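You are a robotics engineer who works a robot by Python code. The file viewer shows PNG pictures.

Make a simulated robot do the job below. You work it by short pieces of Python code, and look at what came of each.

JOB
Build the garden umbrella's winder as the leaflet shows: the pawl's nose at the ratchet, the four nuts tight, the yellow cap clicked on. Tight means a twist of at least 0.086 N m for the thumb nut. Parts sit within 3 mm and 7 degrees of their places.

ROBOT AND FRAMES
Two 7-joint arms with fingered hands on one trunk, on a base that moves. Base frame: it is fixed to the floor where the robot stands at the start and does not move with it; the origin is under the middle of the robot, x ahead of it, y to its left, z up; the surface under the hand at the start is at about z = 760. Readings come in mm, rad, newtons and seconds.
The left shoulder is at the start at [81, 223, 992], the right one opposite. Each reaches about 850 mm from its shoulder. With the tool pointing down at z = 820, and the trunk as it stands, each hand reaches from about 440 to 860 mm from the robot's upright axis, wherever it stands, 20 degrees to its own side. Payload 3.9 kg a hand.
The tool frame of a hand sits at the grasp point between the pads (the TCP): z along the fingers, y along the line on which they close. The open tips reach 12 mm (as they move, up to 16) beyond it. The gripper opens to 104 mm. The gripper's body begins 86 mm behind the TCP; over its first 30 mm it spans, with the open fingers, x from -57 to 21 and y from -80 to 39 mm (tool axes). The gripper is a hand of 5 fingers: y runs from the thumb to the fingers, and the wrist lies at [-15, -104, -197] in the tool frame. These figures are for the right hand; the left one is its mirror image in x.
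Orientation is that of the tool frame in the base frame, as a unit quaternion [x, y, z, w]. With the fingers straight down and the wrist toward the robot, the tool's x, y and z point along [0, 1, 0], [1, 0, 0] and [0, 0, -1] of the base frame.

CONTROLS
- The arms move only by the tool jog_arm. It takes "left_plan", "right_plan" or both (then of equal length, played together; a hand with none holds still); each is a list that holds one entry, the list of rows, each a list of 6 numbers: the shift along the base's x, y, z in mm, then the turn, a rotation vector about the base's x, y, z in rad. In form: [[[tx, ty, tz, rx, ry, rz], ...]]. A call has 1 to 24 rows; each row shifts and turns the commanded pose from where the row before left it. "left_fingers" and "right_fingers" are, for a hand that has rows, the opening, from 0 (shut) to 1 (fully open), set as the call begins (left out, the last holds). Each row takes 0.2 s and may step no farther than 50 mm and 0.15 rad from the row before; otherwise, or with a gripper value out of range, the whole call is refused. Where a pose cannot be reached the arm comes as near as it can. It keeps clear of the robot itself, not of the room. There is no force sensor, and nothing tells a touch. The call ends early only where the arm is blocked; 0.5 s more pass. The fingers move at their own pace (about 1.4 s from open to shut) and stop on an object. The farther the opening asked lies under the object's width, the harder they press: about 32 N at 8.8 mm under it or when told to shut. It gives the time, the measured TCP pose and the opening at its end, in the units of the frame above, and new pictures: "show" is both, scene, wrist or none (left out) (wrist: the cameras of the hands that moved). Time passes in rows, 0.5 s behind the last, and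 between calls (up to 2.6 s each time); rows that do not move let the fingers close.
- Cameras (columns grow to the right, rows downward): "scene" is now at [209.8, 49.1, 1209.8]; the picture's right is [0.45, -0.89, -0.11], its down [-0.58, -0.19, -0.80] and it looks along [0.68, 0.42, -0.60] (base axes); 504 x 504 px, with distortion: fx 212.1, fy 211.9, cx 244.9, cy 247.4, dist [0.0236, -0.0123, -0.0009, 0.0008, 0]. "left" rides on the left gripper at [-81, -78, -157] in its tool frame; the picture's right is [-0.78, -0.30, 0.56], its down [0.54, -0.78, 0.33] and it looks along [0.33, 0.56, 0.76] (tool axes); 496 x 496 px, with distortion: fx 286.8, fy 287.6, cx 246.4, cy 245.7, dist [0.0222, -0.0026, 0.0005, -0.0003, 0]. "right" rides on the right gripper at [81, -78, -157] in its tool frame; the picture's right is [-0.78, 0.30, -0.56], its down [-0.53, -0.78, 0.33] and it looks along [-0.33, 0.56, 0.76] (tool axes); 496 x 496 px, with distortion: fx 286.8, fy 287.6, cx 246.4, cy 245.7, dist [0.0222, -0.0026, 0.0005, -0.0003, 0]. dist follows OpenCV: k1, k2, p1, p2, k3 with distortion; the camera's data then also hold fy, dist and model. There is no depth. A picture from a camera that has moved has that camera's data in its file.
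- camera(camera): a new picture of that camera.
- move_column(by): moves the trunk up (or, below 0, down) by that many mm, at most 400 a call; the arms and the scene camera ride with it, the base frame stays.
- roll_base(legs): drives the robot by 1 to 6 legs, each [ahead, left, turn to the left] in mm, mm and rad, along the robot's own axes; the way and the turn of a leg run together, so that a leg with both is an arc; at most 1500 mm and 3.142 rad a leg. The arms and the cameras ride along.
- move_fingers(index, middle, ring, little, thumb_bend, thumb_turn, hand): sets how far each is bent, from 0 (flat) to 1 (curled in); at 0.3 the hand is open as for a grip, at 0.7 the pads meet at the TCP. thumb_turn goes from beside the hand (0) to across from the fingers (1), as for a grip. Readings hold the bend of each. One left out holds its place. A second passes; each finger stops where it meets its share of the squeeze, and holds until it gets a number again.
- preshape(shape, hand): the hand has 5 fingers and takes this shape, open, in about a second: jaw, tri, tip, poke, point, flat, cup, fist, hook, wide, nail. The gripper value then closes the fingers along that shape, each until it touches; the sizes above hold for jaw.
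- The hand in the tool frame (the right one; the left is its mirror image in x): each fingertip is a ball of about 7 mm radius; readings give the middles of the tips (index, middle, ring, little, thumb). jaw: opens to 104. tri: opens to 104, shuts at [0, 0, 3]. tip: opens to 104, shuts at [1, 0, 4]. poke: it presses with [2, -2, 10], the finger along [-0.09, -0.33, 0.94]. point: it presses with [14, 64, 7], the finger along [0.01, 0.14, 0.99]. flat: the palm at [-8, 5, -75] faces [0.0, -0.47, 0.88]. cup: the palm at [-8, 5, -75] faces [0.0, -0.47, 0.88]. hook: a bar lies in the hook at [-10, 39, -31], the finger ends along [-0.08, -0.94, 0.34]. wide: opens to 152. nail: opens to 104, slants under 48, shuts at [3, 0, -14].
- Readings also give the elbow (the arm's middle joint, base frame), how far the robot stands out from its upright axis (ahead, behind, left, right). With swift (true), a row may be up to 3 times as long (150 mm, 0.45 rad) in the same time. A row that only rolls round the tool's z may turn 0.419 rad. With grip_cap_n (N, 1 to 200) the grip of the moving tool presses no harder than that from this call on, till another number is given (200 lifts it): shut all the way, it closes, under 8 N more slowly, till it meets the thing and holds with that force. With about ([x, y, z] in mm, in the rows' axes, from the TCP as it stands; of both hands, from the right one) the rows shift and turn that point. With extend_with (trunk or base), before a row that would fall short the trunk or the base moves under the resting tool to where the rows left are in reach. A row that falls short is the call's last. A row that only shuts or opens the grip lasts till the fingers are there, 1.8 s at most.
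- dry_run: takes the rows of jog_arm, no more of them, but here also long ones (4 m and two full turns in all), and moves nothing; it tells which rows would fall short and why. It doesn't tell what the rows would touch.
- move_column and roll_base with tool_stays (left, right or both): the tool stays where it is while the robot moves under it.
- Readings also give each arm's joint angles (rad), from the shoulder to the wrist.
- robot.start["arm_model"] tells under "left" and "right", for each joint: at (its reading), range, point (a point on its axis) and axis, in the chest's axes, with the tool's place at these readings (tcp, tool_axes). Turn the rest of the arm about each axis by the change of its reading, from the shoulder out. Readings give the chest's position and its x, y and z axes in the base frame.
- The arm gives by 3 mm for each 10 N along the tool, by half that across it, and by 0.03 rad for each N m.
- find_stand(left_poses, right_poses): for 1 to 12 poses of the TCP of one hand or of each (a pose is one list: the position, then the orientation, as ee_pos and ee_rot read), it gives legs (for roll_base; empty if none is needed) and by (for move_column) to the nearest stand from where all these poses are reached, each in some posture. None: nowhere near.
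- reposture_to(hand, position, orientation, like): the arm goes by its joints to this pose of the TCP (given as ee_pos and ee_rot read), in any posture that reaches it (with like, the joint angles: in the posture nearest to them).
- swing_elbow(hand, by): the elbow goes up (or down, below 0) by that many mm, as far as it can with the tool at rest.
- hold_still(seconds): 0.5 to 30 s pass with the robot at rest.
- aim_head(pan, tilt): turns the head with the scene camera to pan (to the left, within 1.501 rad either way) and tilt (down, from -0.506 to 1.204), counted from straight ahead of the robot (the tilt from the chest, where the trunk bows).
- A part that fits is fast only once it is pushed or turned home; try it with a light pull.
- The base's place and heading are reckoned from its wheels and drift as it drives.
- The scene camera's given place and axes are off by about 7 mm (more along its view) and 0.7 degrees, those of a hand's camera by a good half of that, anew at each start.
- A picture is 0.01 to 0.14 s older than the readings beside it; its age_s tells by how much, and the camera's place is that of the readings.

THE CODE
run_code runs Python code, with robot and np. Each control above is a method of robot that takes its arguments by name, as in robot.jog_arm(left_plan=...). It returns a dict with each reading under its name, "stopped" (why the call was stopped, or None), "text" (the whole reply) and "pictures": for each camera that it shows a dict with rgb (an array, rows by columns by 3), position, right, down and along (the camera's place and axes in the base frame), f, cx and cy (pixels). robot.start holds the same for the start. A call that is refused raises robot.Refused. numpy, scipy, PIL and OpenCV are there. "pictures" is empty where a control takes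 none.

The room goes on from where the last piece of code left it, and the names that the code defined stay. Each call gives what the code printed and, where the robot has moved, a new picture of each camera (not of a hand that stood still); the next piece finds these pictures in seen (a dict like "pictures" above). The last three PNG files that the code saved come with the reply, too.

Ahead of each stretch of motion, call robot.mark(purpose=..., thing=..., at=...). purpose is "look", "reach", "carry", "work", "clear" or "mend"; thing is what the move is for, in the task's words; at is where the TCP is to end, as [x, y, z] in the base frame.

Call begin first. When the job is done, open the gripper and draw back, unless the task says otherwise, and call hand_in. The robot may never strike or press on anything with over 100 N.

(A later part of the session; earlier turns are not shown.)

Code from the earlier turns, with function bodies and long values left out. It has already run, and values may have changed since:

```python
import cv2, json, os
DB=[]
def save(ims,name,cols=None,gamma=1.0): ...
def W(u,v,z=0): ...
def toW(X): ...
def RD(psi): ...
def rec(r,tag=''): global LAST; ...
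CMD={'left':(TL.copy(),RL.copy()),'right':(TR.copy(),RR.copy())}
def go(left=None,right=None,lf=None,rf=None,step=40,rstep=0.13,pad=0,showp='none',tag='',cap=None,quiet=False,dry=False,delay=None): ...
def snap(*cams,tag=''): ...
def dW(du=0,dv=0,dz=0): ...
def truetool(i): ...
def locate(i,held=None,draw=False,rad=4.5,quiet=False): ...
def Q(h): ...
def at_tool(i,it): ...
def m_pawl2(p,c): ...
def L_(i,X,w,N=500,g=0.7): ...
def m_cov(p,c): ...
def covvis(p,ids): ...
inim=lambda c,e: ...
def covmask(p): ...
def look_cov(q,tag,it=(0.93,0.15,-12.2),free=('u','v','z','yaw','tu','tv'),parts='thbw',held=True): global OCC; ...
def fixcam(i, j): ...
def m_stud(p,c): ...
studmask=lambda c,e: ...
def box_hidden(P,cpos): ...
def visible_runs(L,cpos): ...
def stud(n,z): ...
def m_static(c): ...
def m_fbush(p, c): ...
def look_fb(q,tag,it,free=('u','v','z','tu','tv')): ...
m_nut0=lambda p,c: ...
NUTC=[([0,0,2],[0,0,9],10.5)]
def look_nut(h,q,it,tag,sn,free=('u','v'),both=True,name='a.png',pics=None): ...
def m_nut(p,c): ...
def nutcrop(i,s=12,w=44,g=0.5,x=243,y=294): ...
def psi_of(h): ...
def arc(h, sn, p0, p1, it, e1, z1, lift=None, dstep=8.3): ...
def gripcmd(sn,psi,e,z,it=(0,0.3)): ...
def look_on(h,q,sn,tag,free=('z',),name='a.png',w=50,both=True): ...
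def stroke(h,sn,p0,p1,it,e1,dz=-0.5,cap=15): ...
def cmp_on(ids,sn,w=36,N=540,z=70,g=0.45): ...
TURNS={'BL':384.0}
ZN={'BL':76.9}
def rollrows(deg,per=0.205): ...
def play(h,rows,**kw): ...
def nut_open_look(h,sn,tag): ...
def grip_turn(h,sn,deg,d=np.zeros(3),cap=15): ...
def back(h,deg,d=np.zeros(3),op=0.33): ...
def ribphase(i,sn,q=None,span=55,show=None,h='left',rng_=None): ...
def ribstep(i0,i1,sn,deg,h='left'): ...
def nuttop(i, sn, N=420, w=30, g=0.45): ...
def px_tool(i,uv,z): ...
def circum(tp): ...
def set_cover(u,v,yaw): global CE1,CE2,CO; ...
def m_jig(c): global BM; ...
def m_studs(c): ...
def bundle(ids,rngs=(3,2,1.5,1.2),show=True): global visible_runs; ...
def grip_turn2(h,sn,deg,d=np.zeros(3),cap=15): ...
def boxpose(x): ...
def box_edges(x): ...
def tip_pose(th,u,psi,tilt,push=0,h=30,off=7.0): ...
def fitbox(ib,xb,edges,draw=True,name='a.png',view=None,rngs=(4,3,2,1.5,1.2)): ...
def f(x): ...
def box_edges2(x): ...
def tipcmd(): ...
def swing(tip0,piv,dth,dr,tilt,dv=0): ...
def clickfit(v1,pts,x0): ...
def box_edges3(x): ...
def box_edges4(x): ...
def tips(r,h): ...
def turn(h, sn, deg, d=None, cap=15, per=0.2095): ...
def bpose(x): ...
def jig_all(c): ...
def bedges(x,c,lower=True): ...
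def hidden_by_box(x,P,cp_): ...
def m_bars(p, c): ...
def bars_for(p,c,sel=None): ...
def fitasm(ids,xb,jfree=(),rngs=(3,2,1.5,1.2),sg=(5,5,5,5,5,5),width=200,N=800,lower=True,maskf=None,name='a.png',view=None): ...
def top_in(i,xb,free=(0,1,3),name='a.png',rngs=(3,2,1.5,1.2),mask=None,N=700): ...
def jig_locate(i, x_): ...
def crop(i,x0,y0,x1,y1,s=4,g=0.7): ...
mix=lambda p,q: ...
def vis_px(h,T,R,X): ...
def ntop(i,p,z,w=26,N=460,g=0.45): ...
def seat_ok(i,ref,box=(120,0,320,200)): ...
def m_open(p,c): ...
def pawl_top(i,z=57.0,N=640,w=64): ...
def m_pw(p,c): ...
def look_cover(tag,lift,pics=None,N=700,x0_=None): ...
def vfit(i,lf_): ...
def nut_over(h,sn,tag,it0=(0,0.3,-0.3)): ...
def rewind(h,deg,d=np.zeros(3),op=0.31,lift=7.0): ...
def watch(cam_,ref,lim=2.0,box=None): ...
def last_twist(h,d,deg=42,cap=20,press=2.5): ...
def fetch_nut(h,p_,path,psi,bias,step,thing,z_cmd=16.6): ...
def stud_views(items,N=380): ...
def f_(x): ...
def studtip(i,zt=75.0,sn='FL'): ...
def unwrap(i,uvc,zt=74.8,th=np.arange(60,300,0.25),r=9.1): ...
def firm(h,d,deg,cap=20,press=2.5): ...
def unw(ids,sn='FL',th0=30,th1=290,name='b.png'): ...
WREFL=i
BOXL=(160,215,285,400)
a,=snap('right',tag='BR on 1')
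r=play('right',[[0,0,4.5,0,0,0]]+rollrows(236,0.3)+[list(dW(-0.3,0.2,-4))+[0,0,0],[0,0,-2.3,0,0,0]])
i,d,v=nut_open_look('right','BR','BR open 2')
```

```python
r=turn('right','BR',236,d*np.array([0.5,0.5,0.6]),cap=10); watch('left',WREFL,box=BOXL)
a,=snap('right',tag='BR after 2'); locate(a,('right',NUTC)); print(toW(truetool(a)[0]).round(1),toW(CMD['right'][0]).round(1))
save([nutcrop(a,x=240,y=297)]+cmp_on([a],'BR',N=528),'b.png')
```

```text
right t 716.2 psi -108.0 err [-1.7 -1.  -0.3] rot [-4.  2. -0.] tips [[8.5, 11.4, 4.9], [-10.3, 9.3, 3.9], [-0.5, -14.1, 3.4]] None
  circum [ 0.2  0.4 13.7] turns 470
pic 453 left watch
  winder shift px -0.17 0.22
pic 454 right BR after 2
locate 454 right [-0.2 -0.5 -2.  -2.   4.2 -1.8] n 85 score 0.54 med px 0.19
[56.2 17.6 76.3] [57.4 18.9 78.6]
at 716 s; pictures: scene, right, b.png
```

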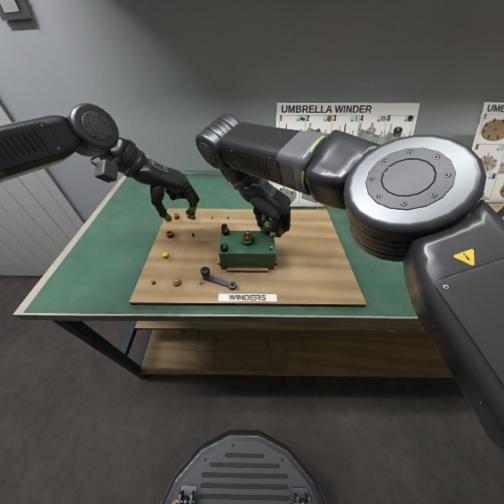

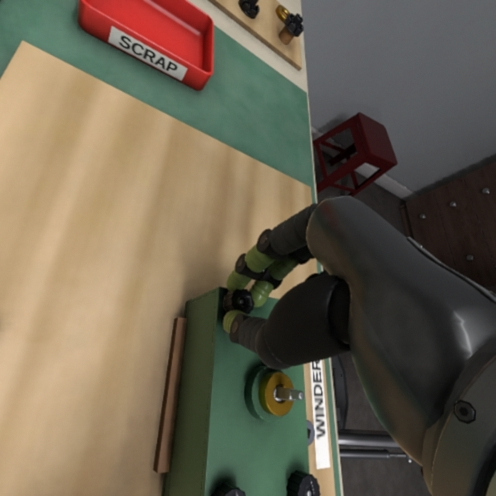

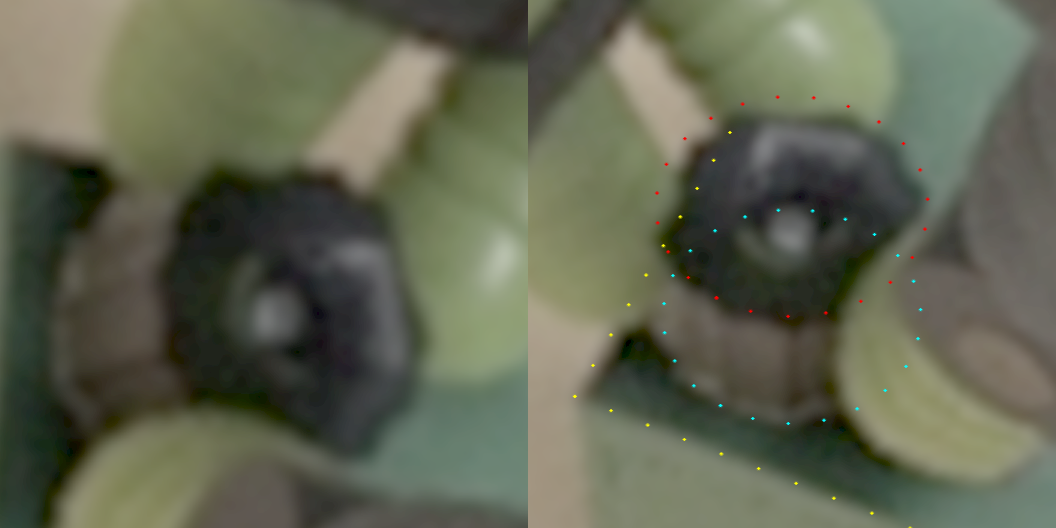

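```python
def cycle(h,sn,back,fwd,cam_,ref,box,k=0.4):
    r=rewind(h,back); b=watch(cam_,ref,box=box)
    i,d,v=nut_open_look(h,sn,sn+' open'); T=toW(truetool(i)[0]); print(toW(CMD[h][0]).round(1),T.round(1)); assert np.linalg.norm(d)<3.2
    r=turn(h,sn,fwd,d*k,cap=10); watch(cam_,ref,box=box)
    a,=snap(h,tag=sn+' after'); locate(a,(h,NUTC)); print(toW(truetool(a)[0]).round(1),toW(CMD[h][0]).round(1))
    save([v['rgb'],cv2.resize(nutcrop(a,x=240,y=297),(500,500))]+cmp_on([a],sn,N=500),'b.png'); return a
a=cycle('right','BR',236,238,'left',WREFL,BOXL)
```

```text
right t 721.5 psi 128.0 err [-1.6 -1.   0. ] rot [ 1. -2. -2.] tips [[8.3, 22.7, 3.3], [-9.5, 23.4, 4.1], [0.6, -23.6, 2.8]] None
pic 455 left watch
  winder shift px -0.06 0.20
pic 456 right BR open
u=55.61(0.06) v=17.92(0.07) | med res px 0.21
nut in tool [-0.7 -0.3  0.9] correction [-0.   0.9 -0. ]
[57.4 18.9 78.6] [55.8 17.1 77.6]
right t 727.4 psi -110.0 err [-0.4 -1.3 -1.8] rot [-2.  0. -1.] tips [[8.3, 9.8, 2.9], [-9.9, 10.4, 3.2], [0.2, -11.3, 2.3]] None
  circum [-1.1  1.8 12.3] turns 706
pic 457 left watch
  winder shift px -0.32 -0.00
pic 458 right BR after
locate 458 right [ 0.2  1.4 -1.  -1.   3.7 -0.9] n 86 score 0.56 med px 0.15
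[55.6 18.4 75.8] [57.4 19.3 78.6]
at 727 s; pictures: scene, right, b.png
```

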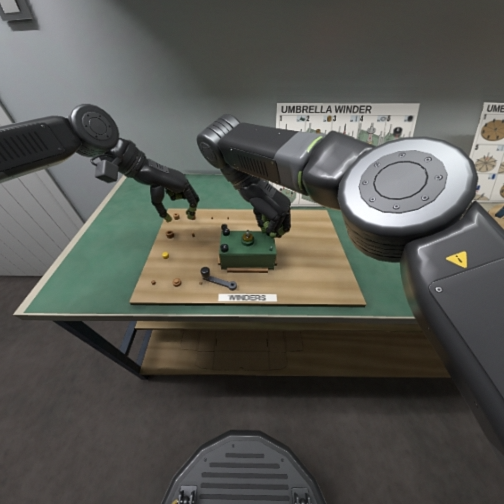

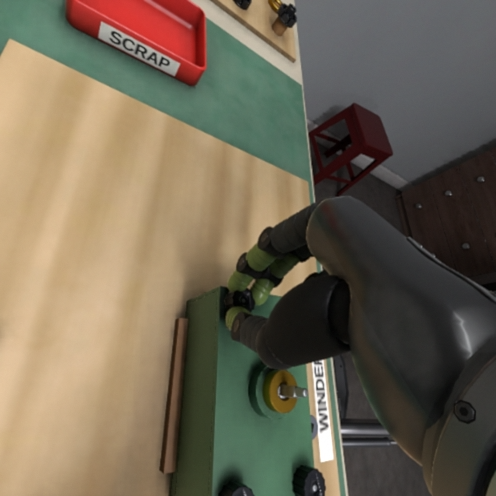

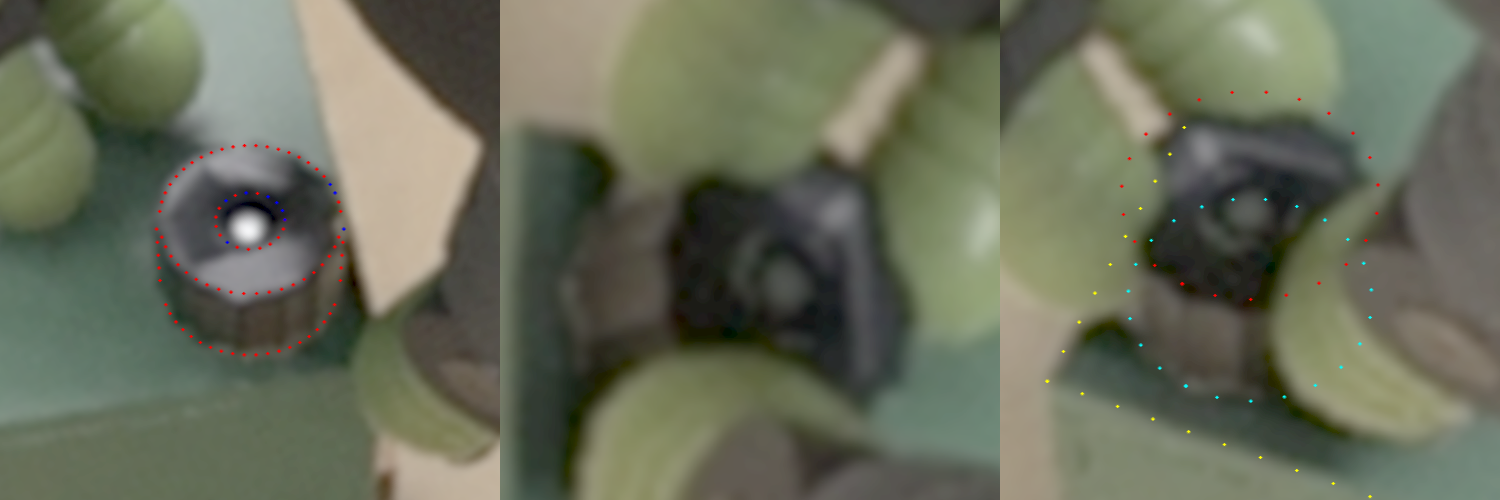

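```python
a=cycle('right','BR',238,238,'left',WREFL,BOXL)
```

```text
right t 732.7 psi 128.0 err [-0.9 -0.8 -0.6] rot [-4.  0.  2.] tips [[8.0, 23.6, 3.5], [-8.3, 22.8, 3.3], [0.2, -24.2, 3.3]] None
pic 459 left watch
  winder shift px -0.19 0.02
pic 460 right BR open
u=55.96(0.06) v=18.28(0.06) | med res px 0.20
nut in tool [-1.1 -0.4  1.7] correction [-0.2  1.2 -0.9]
[57.4 19.3 78.6] [56.3 17.2 77.8]
right t 739.1 psi -110.0 err [-0.8 -1.9 -0.3] rot [-2. -4.  1.] tips [[8.1, 10.8, 2.7], [-9.2, 9.4, 4.3], [0.1, -15.5, 1.7]] None
  circum [ 0.3 -0.8 13.9] turns 942
pic 461 left watch
  winder shift px -0.51 0.50
pic 462 right BR after
locate 462 right [-0.1 -0.3 -2.6 -2.7 -0.1 -2.6] n 83 score 0.57 med px 0.15
[56.8 17.7 75.3] [57.3 19.7 78.2]
at 739 s; pictures: scene, b.png
```

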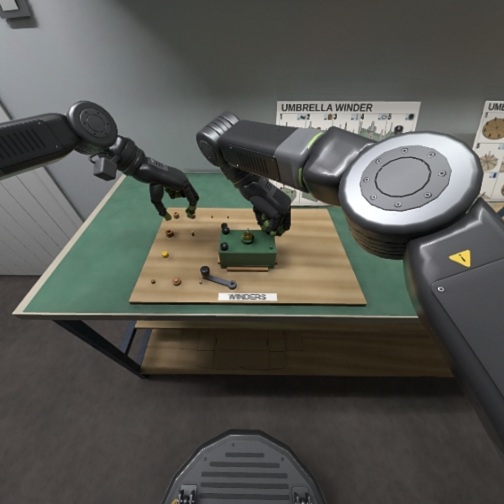

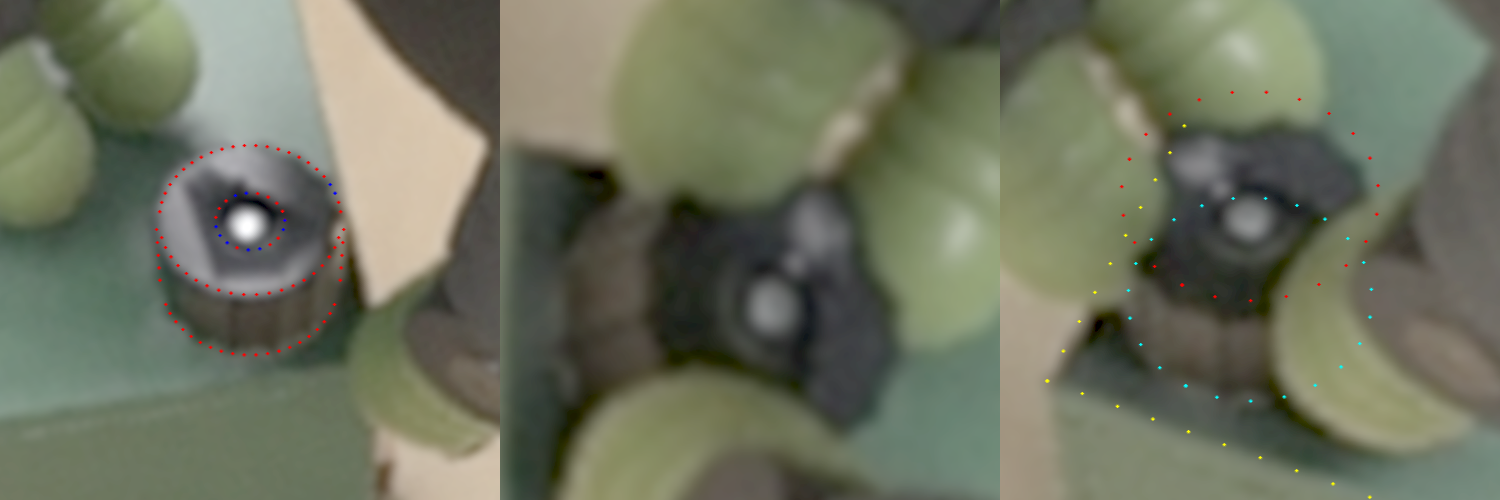

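```python
a=cycle('right','BR',238,140,'left',WREFL,BOXL); iA=a
```

```text
right t 744.7 psi 128.0 err [-2.5 -1.2  1.4] rot [ 2. -4.  4.] tips [[8.1, 22.0, 4.0], [-9.0, 23.5, 3.4], [-0.1, -23.6, 3.1]] None
pic 463 left watch
  winder shift px -0.03 0.13
pic 464 right BR open
u=55.57(0.07) v=18.30(0.06) | med res px 0.19
nut in tool [0.7 0.2 1.9] correction [ 0.4 -0.5 -1. ]
[57.3 19.7 78.2] [55.3 18.9 77.3]
right t 749.4 psi -12.0 err [-1.4 -1.9 -1.3] rot [2. 4. 2.] tips [[9.8, 12.5, 3.6], [-9.1, 10.2, 4.3], [-1.3, -14.6, 3.1]] None
  circum [ 1.7  0.4 14.5] turns 1080
pic 465 left watch
  winder shift px 0.22 0.06
pic 466 right BR after
locate 466 right [ 0.  -0.6  0.6  0.9  2.9 -2.5] n 131 score 0.54 med px 0.24
[56.7 17.6 77.1] [57.5 19.5 77.8]
at 749 s; pictures: scene, right, b.png
```

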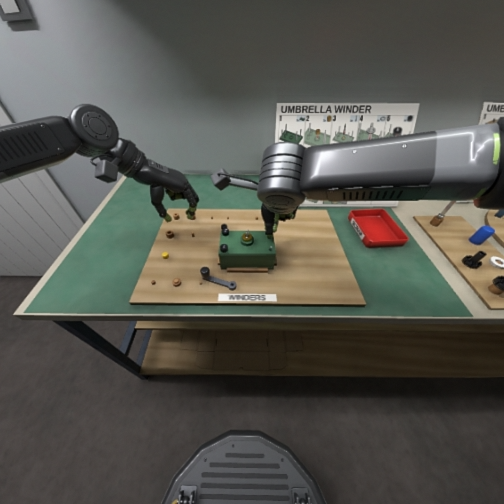

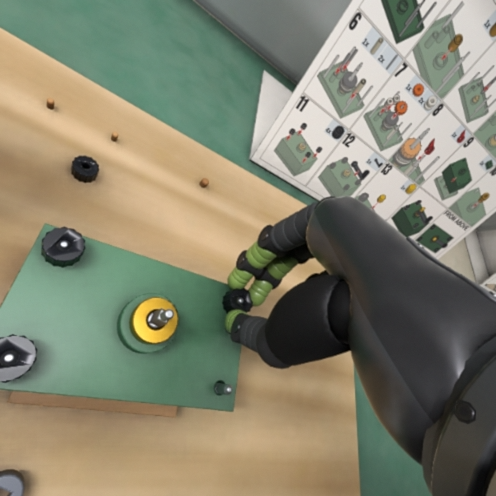

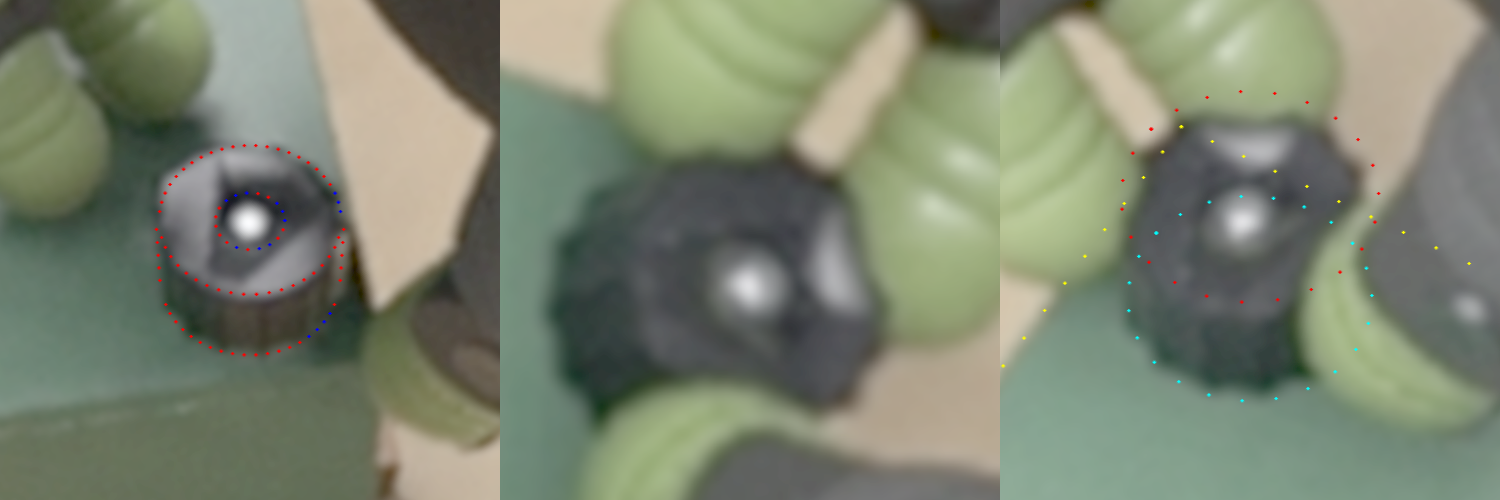

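```python
ZN['BR']=74.8
def tw_look(h,sn,tag):
    i,=snap(h,tag=tag); locate(i,(h,NUTC),quiet=True); s_=studtip(i,sn=sn); print('  true',toW(truetool(i)[0]).round(1),'stud',s_.round(1),'phase',np.round(ribphase(i,sn,q=dict(u=s_[0],v=s_[1],z=74.8),h=h),2)); return i
r=last_twist('right',dW(0,0,-1.2),deg=39,cap=20,press=2.5); TURNS['BR']+=39; watch('left',WREFL,box=BOXL)
ids=[iA,tw_look('right','BR','BR twist 1')]
r=play('right',rollrows(-13,0.12),right_fingers=0.0,grip_cap_n=20); TURNS['BR']+=13; watch('left',WREFL,box=BOXL); ids.append(tw_look('right','BR','BR twist 2'))
save([cv2.resize(nutcrop(j,x=240,y=297),(490,490)) for j in ids],'a.png',4); unw(ids,'BR',-160,100)
```

```text
right t 752.2 psi -51.0 err [-0.3 -2.7  3.1] rot [6. 1. 5.] tips [[8.5, 11.8, 3.6], [-9.1, 10.2, 4.3], [-2.6, -13.0, 2.9]] None
  circum [ 0.6  0.9 13.5]
pic 467 left watch
  winder shift px -0.39 0.61
pic 468 right BR twist 1
  true [56.1 16.7 74.9] stud [53.9 18.4] phase [7.51 0.04]
right t 753.8 psi -64.0 err [-7.7 -1.9  9.5] rot [16. -5. 11.] tips [[8.0, 8.2, 3.0], [-10.2, -4.0, -2.1], [0.0, -1.0, -0.9]] None
pic 469 left watch
  winder shift px -0.09 -0.01
pic 470 right BR twist 2
  true [49.4 18.8 80.8] stud [51.8 20.6] phase [5.72 0.  ]
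at 754 s; pictures: scene, right, a.png, b.png
```

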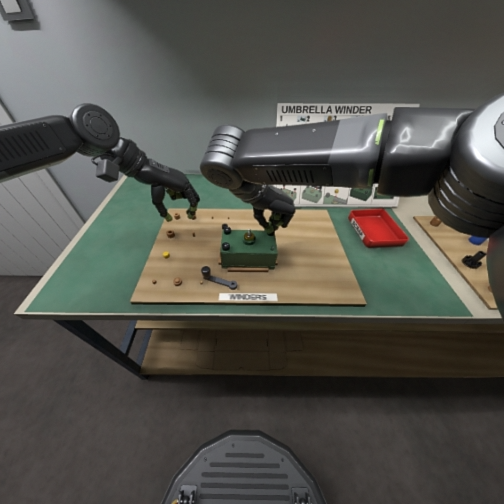

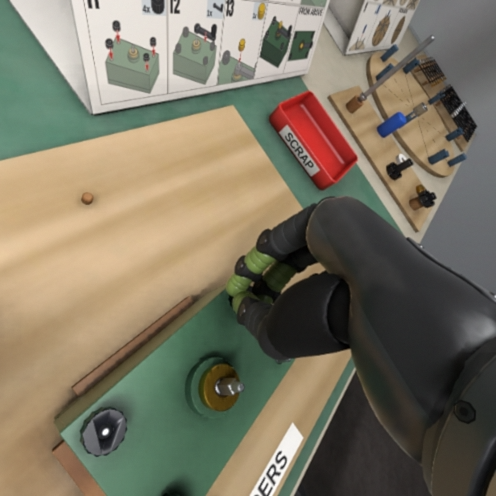

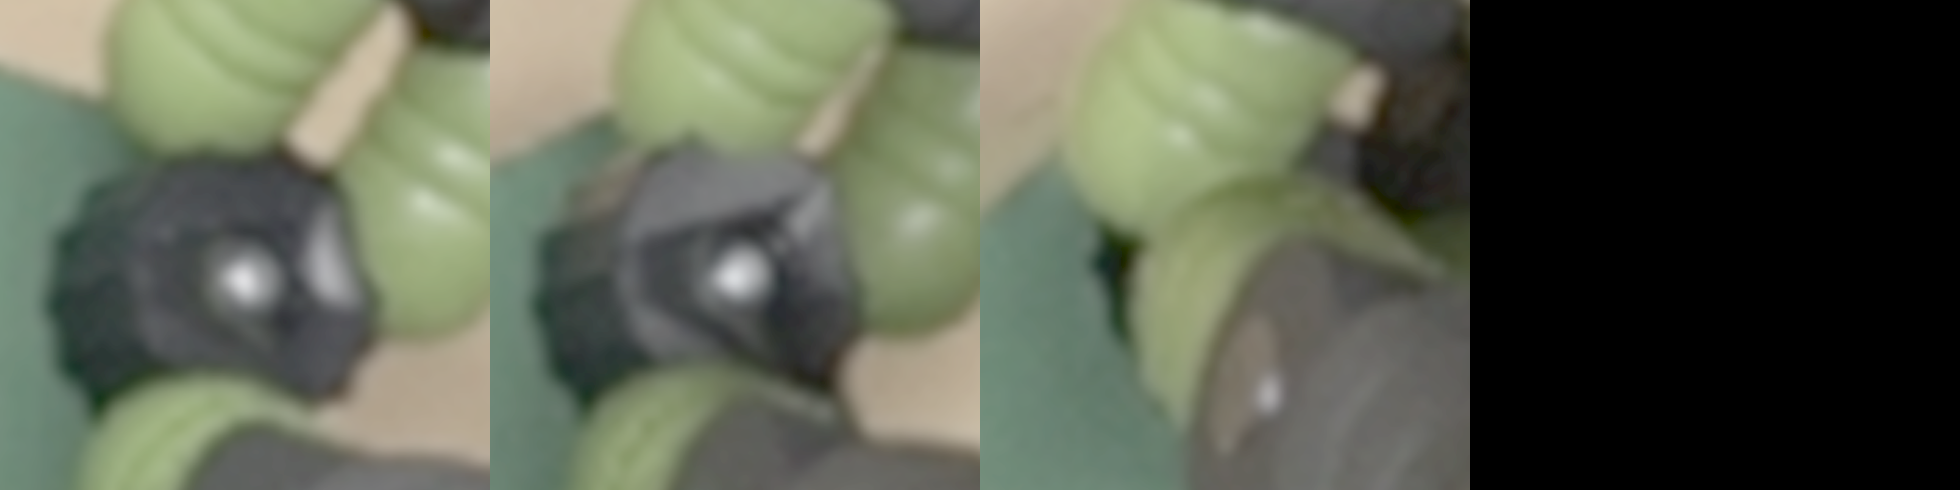

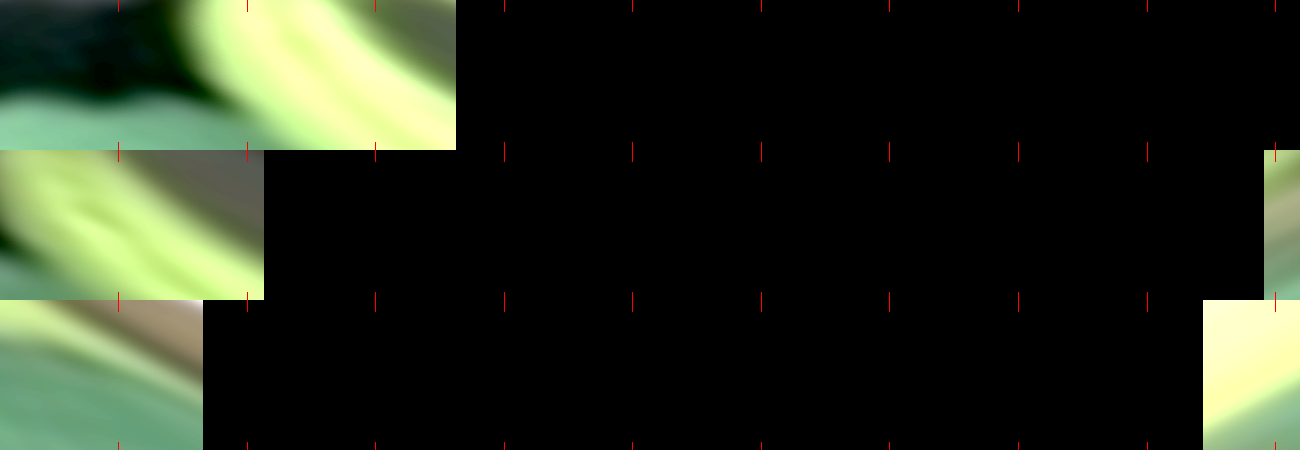

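```python
print(LAST['text'][:1500] if 'text' in LAST else '')
s,=snap('scene',tag='slip')
save([crop(467,240,0,440,230,4),crop(469,240,0,440,230,4)],'a.png'); save([crop(s,190,160,320,290,7)],'b.png'); save([locate(470,('right',NUTC),draw=True)],'c.png')
```

```text
t: 753.8
left_ee_pos: [605.4, 459.6, 863.2]
left_ee_rot: [0.967, 0.256, -0.001, 0.001]
left_gripper_width: 34.1
left_shape: tri
left_bend: [0.56, 0.57, 0.95, 0.96, 0.57, 1.0]
left_fingertips: [[-9.0, 24.3, 4.0], [9.0, 23.4, 4.3], [24.8, -8.0, -55.5], [35.4, -7.8, -61.7], [0.3, -26.4, 3.0]]
left_joint angles: [2.162, 0.663, -1.936, 1.258, 2.313, -1.021, -0.794]
left_elbow: [278.3, 654.4, 1073.7]
right_ee_pos: [605.4, 237.2, 851.6]
right_ee_rot: [0.955, 0.298, 0.005, -0.007]
right_gripper_width: 3.4
right_shape: tri
right_bend: [0.7, 0.74, 1.0, 1.0, 0.69, 1.0]
right_fingertips: [[8.0, 8.2, 3.0], [-10.2, -4.0, -2.1], [-25.8, -3.8, -65.7], [-37.3, -4.6, -71.1], [0.0, -1.0, -0.9]]
right_joint angles: [2.224, 0.051, -1.991, 1.286, 1.564, -1.707, 2.225]
right_elbow: [414.1, 33.3, 1110.2]
right joints allow a turn about the tool's z of: [0.873, -3.665]
trunk travel left (down, up): [-125.0, 267.0]
robot x, y, heading: [2.4, 199.8, 0.143]
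stands out: [700.0, 440.0, 489.0, 292.0]
chest position: [45.3, 209.3, 1000.0]
chest axes: [[0.9585, 0.134, -0.2517], [-0.1392, 0.9903, -0.003], [0.2488, 0.0379, 0.9678]]
head pan, tilt: [0.002, 0.548]
pic 471 scene slip
locate 470 right [ 1.1  0.5 -2.8 -3.1  1.4 -6.1] n 133 score 0.28 med px 0.26
at 754 s; pictures: a.png, b.png, c.png
```

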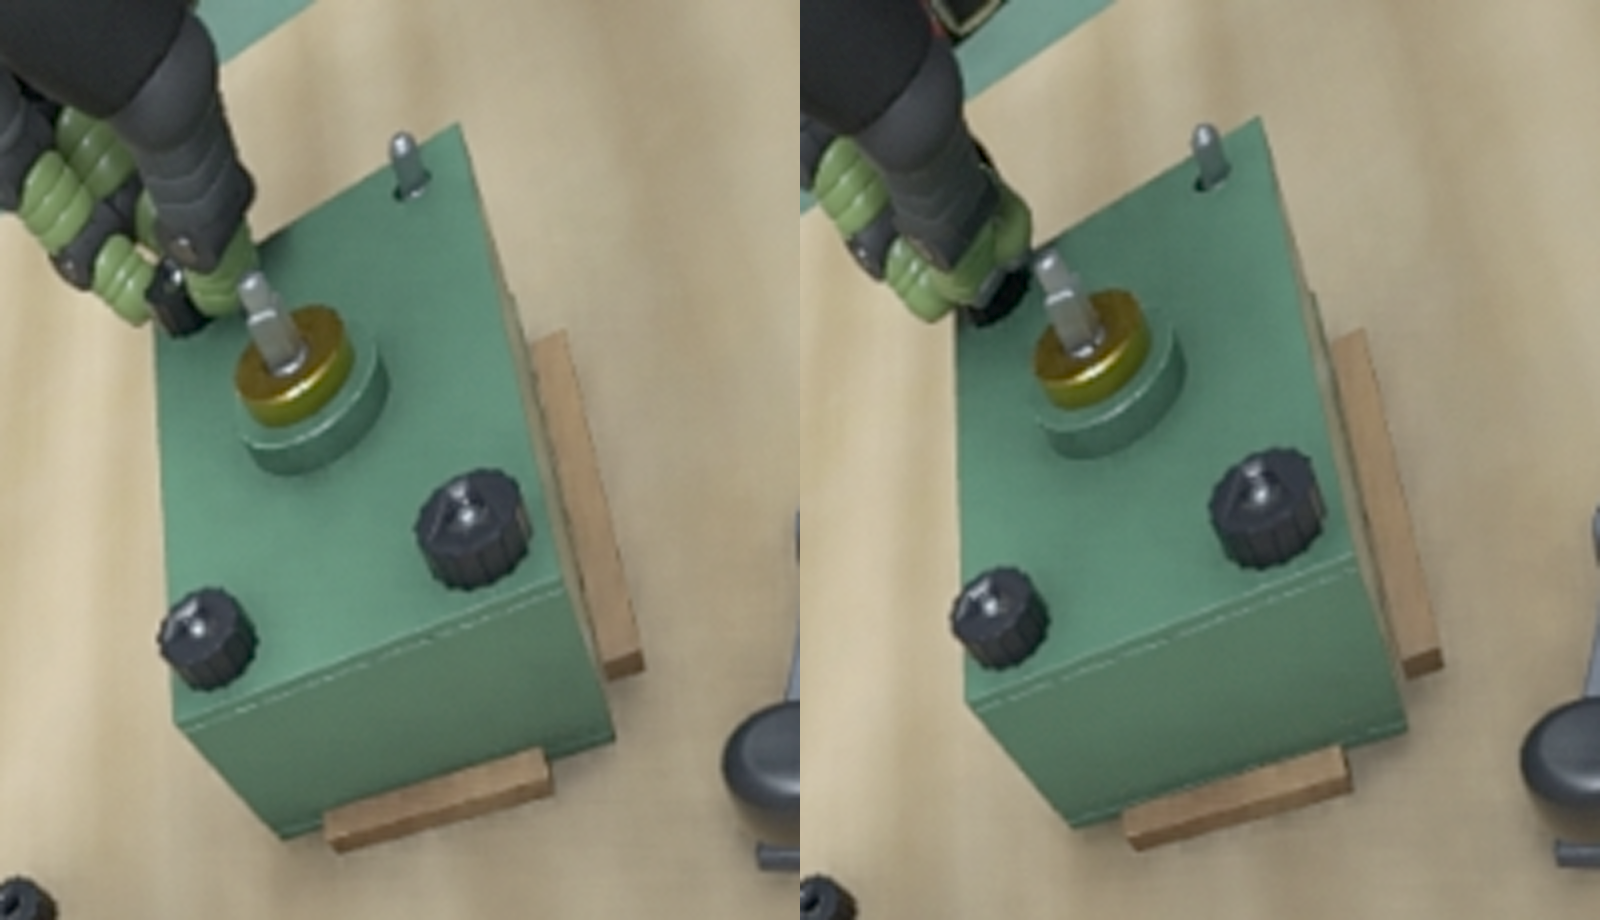

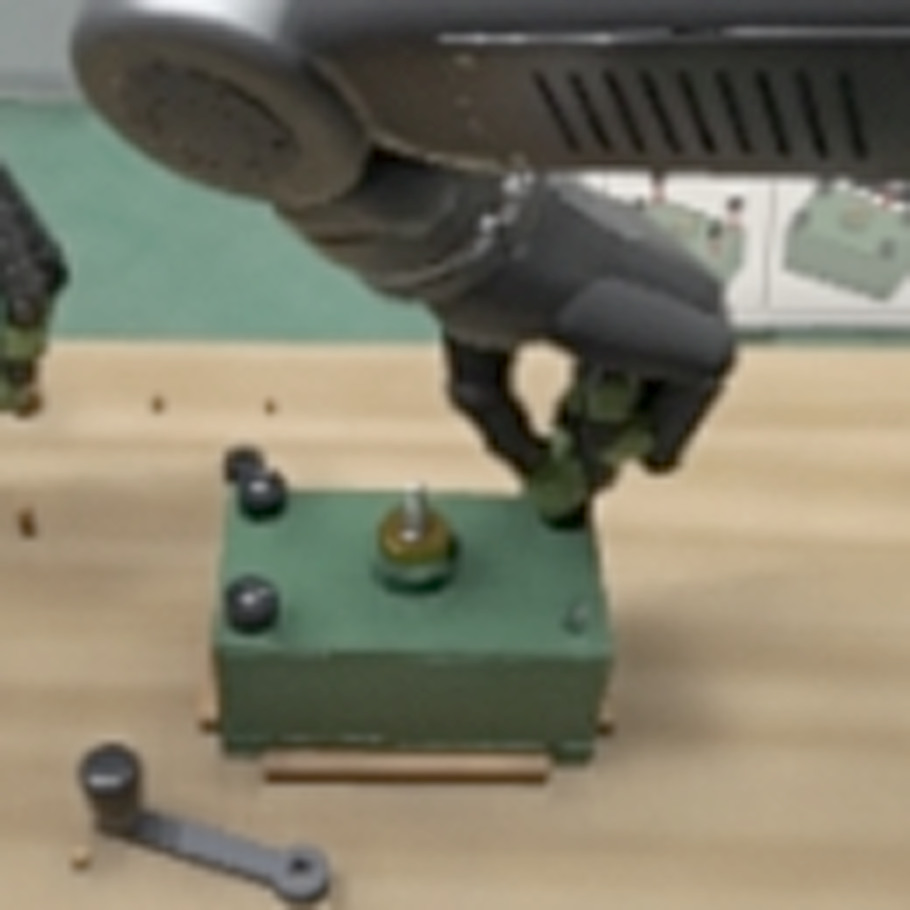

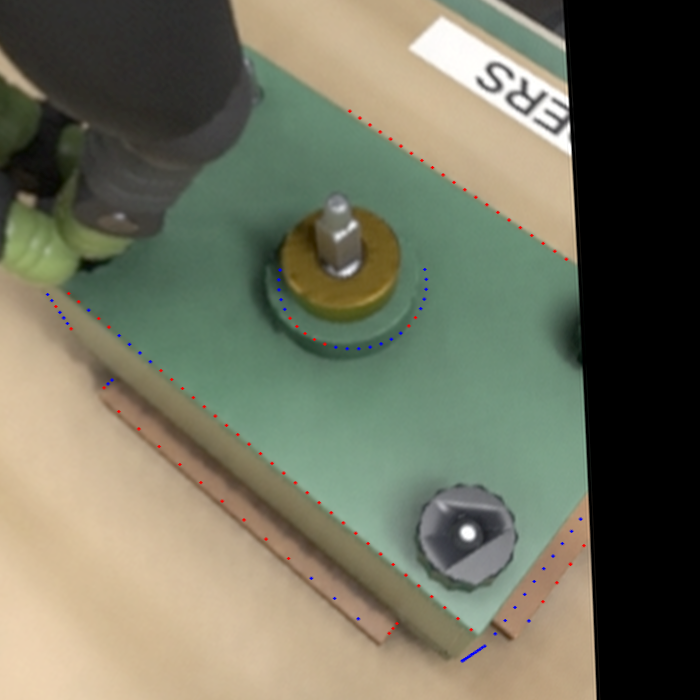

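```python
robot.mark(purpose='mend',thing='the tipped winder',at=[float(x) for x in CMD['right'][0]+dW(-5,0,10)])
st=list(dW(-5.0,0,9.0)/7)+[0,0,0]
r=play('right',[st]*7,right_fingers=0.0,grip_cap_n=6)
BOXL=(105,185,270,385)
def watchL():
    b=watch('left',WREFL,lim=9,box=BOXL); return b
b=watchL(); save([crop(467,240,0,440,230,4),crop(b,240,0,440,230,4)],'a.png')
g=lambda j: np.float32(cv2.GaussianBlur(np.log(DB[j]['rgb'][105:185,270:385].astype(np.float32)+8)@np.float32([1,-1,0]),(0,0),0.8)); print([np.round(cv2.phaseCorrelate(g(WREFL),g(j))[0],2) for j in (465,467,469,b)])
```

```text
right t 755.5 psi -64.0 err [-3.2 -0.9  0.7] rot [8. 0. 7.] tips [[8.4, 6.8, 2.6], [-8.7, 0.7, 0.2], [1.0, -3.5, 0.1]] None
pic 472 left watch
  winder shift px -0.16 0.14
[array([0.24, 0.11]), array([-0.73,  0.69]), array([-0.29, -0.07]), array([-0.16,  0.14])]
at 756 s; pictures: scene, a.png
```

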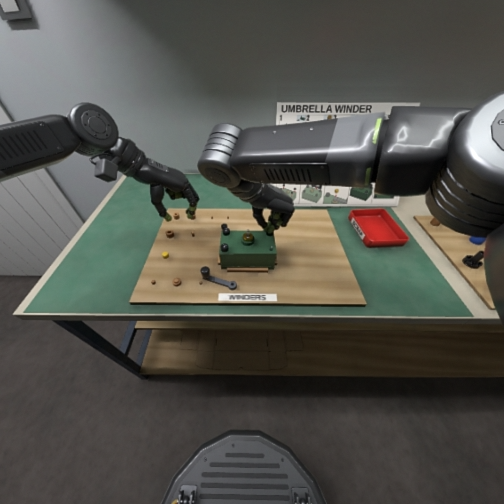

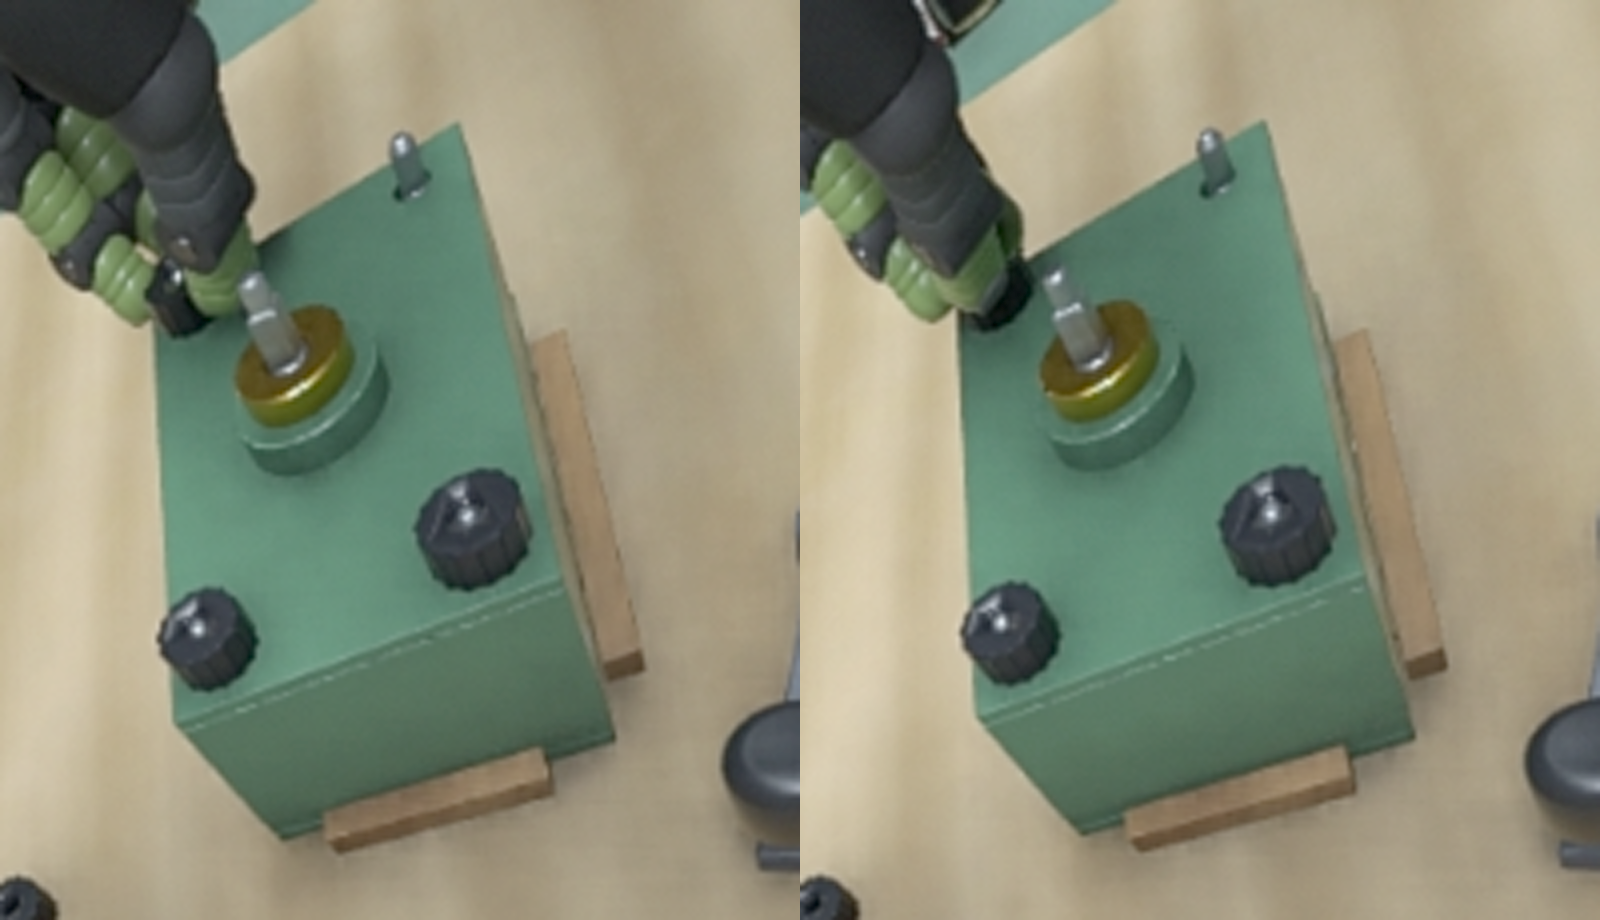

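```python
def tmatch(ref,j,x,y,w=14,s=9):
    f=lambda k: cv2.resize(cv2.GaussianBlur(np.log(DB[k]['rgb'].astype(np.float32)+10),(0,0),0.6),None,fx=4,fy=4,interpolation=cv2.INTER_CUBIC)
    A=f(ref)[4*(y-w):4*(y+w),4*(x-w):4*(x+w)]; B=f(j)[4*(y-w-s):4*(y+w+s),4*(x-w-s):4*(x+w+s)]
    m=cv2.matchTemplate(B,A,cv2.TM_CCOEFF_NORMED); yy,xx=np.unravel_index(m.argmax(),m.shape); return np.array([xx/4-s,yy/4-s])
def wl(j=None,lim=1.8):
    if j is None: j,=snap('left',tag='watch')
    ref=tmatch(WREFL,j,440,188,18); a=tmatch(WREFL,j,359,131)-ref; b=tmatch(WREFL,j,292,158)-ref; print('  nuts shift px',a,b,'ref',ref); assert max(np.abs(a).max(),np.abs(b).max())<lim,'winder moved'; return j
for j in (465,467,469,472): wl(j,99)
r=play('right',[[0,0,1,0,0,0],[0,0,2,0,0,0],[0,0,2,0,0,0]],right_fingers=0.33); wl()
i,d,v=nut_open_look('right','BR','BR after slip'); print(toW(CMD['right'][0]).round(1),toW(truetool(i)[0]).round(1)); iS=i
save([v['rgb']]+[cv2.resize(ntop(j,toW(stud('BR',0)),74.8),(500,500)) for j in (464,466,468,i)],'a.png',3)
```

```text
nuts shift px [ 1.   -0.25] [1.  0.5] ref [-0.75  0.  ]
  nuts shift px [-0.25  0.25] [0.5 1. ] ref [-1.25  0.75]
  nuts shift px [-1.  -4.5] [-0.5  -3.75] ref [-2.  0.]
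  nuts shift px [ 0.25 -0.25] [0.75 0.  ] ref [-0.75  0.25]
right t 757.4 psi -64.0 err [-2.3 -0.7 -1.3] rot [1. 2. 5.] tips [[9.3, 23.8, 3.9], [-9.1, 24.2, 3.6], [-0.3, -25.2, 3.4]] None
pic 473 left watch
  nuts shift px [ 0.25 -0.25] [ 0.75 -0.25] ref [-0.75  0.  ]
pic 474 right BR after slip
u=56.29(0.06) v=17.67(0.08) | med res px 0.19
nut in tool [-5.2  4.9 11.9] correction [  6.5  -2.7 -11. ]
[52.5 19.5 88.1] [49.6 20.3 86.7]
at 757 s; pictures: scene, right, a.png
```

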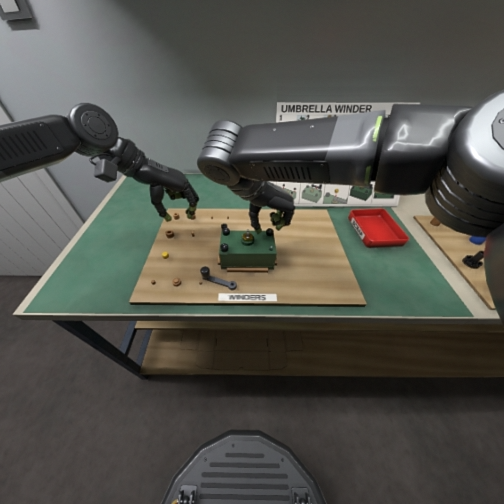

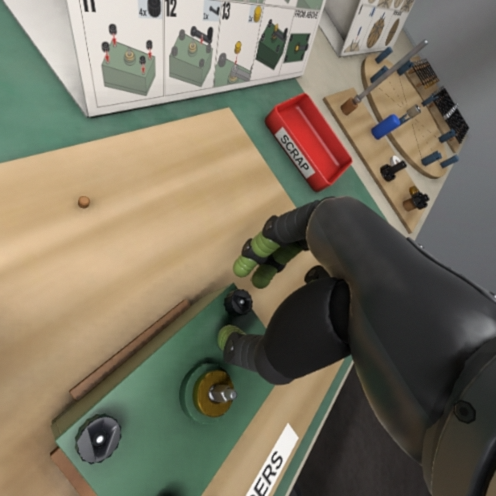

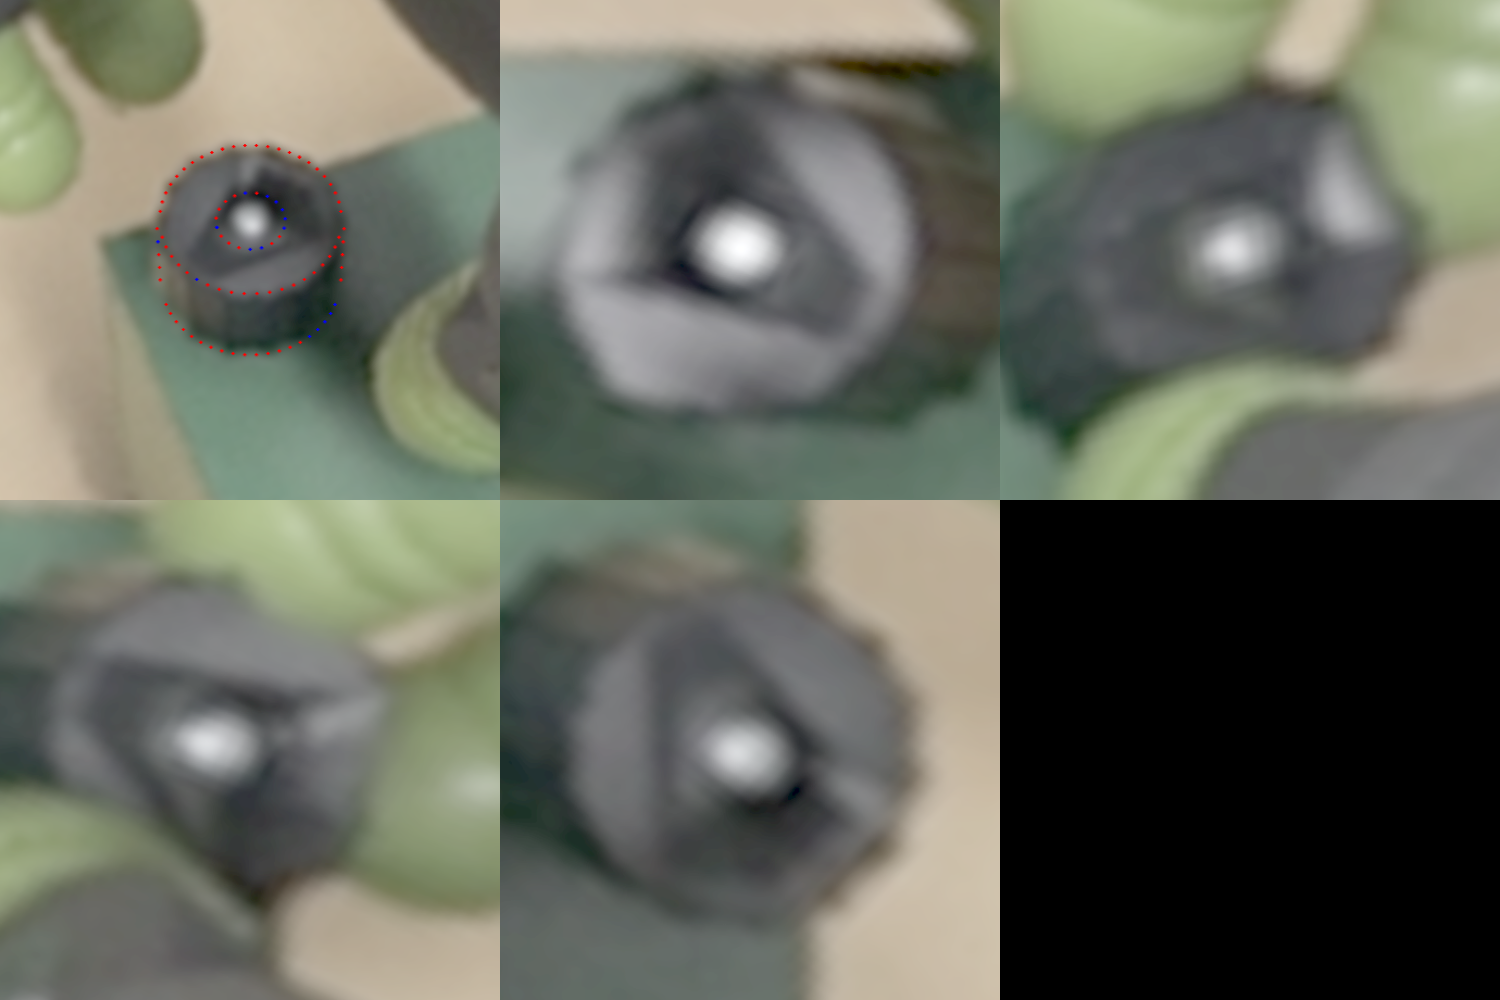

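```python
robot.mark(purpose='work',thing='the third thumb nut',at=[float(x) for x in W(57.6,19.0,77.6)])
r=go(right=[(W(57.9,18.9,86),RD(11)),(W(57.9,18.9,77.6),None)],step=[4,3.5],rstep=0.149*2 if False else 0.149,rf=0.31); wl()
i,d,v=nut_open_look('right','BR','BR open 6'); print(toW(CMD['right'][0]).round(1),toW(truetool(i)[0]).round(1)); iF=i
save([v['rgb']]+[cv2.resize(ntop(j,toW(stud('BR',0)),74.8),(500,500)) for j in (iS,i)],'a.png',3)
```

```text
right t 760.8 W [55.1 18.5 75.5] psi 10.9 tilt 0.4 w 32.3 q [2.224, 0.457, -1.943, 1.705, 1.306, -1.031, 1.187] stopped None
   err(meas-cmd) uvz [-2.8 -0.4 -2.1] rot mrad [-3.  7. -1.] tips [[9.2, 22.8, 4.2], [-8.8, 23.1, 4.5], [-0.1, -23.5, 2.9]]
pic 475 left watch
  nuts shift px [ 0.25 -0.5 ] [ 0.5  -0.25] ref [-0.75  0.5 ]
pic 476 right BR open 6
u=56.32(0.05) v=17.99(0.06) | med res px 0.19
nut in tool [-1.4 -0.2  2.3] correction [ 1.4 -0.1 -1.4]
[57.9 18.9 77.6] [55.  17.9 77.1]
at 761 s; pictures: scene, right, a.png
```

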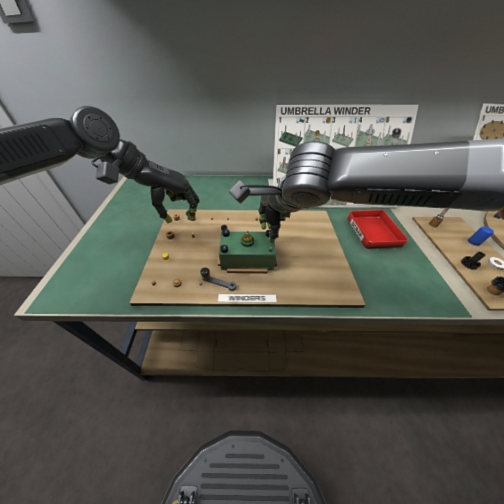

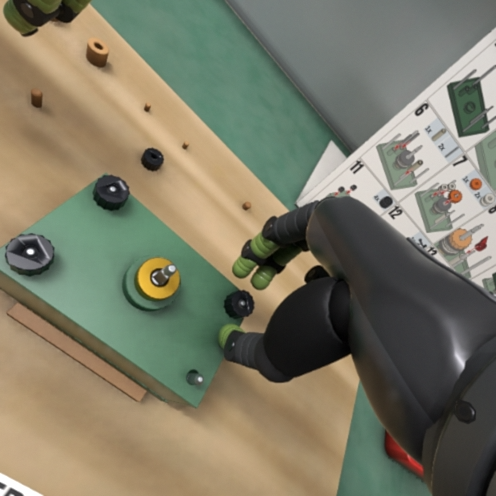

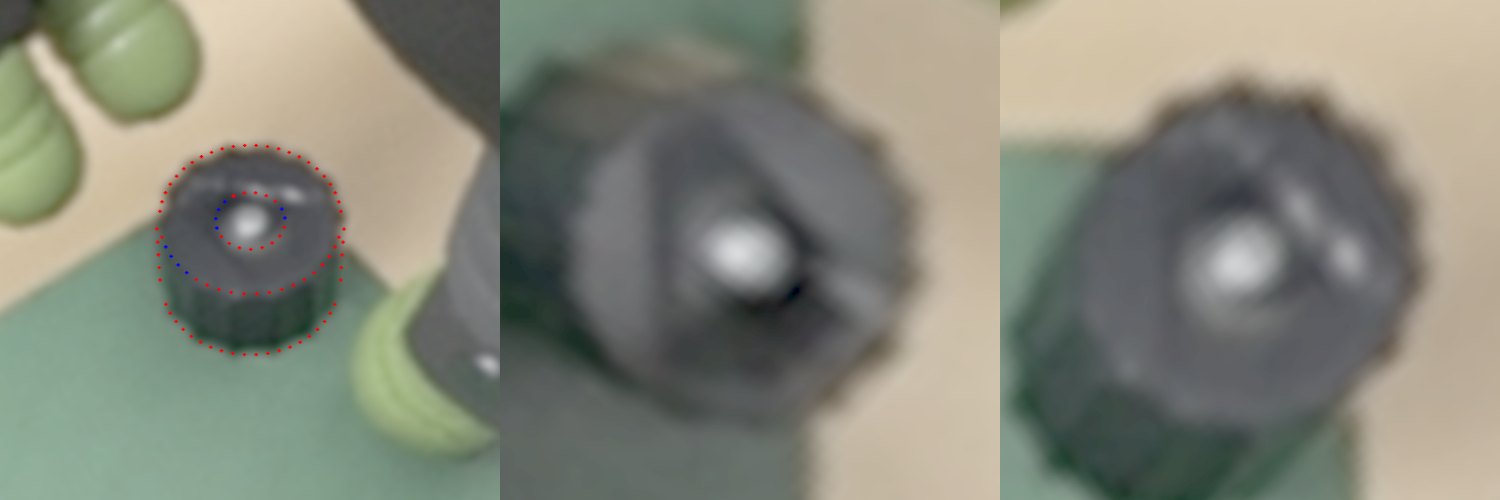

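```python
r=firm('right',dW(1.3,-0.1,-0.5),19,cap=14,press=1.6); wl()
ids=[iF,tw_look('right','BR','BR twist 3')]
def tops(ids,sn,name='a.png',cols=None):
    ims=[]
    for j in ids:
        s_=studtip(j,sn=sn); ims.append(cv2.resize(ntop(j,s_,75.0),(480,480)))
    save(ims,name,cols or min(4,len(ims)))
tops(ids,'BR'); unw(ids,'BR',-270,-10)
```

```text
right t 763.3 psi -8.0 err [-1.9 -1.2  2.7] rot [-1. -4.  2.] tips [[9.8, 6.5, 5.0], [-8.9, 8.4, 3.2], [-3.3, -10.0, 1.7]] None
  circum [-0.2  1.5 11.1]
pic 477 left watch
  nuts shift px [0.25 0.5 ] [0.75 0.75] ref [-1.25  0.75]
pic 478 right BR twist 3
  true [57.7 17.  77.4] stud [55.3 17.3] phase [17.04  0.06]
at 764 s; pictures: scene, right, a.png, b.png
```

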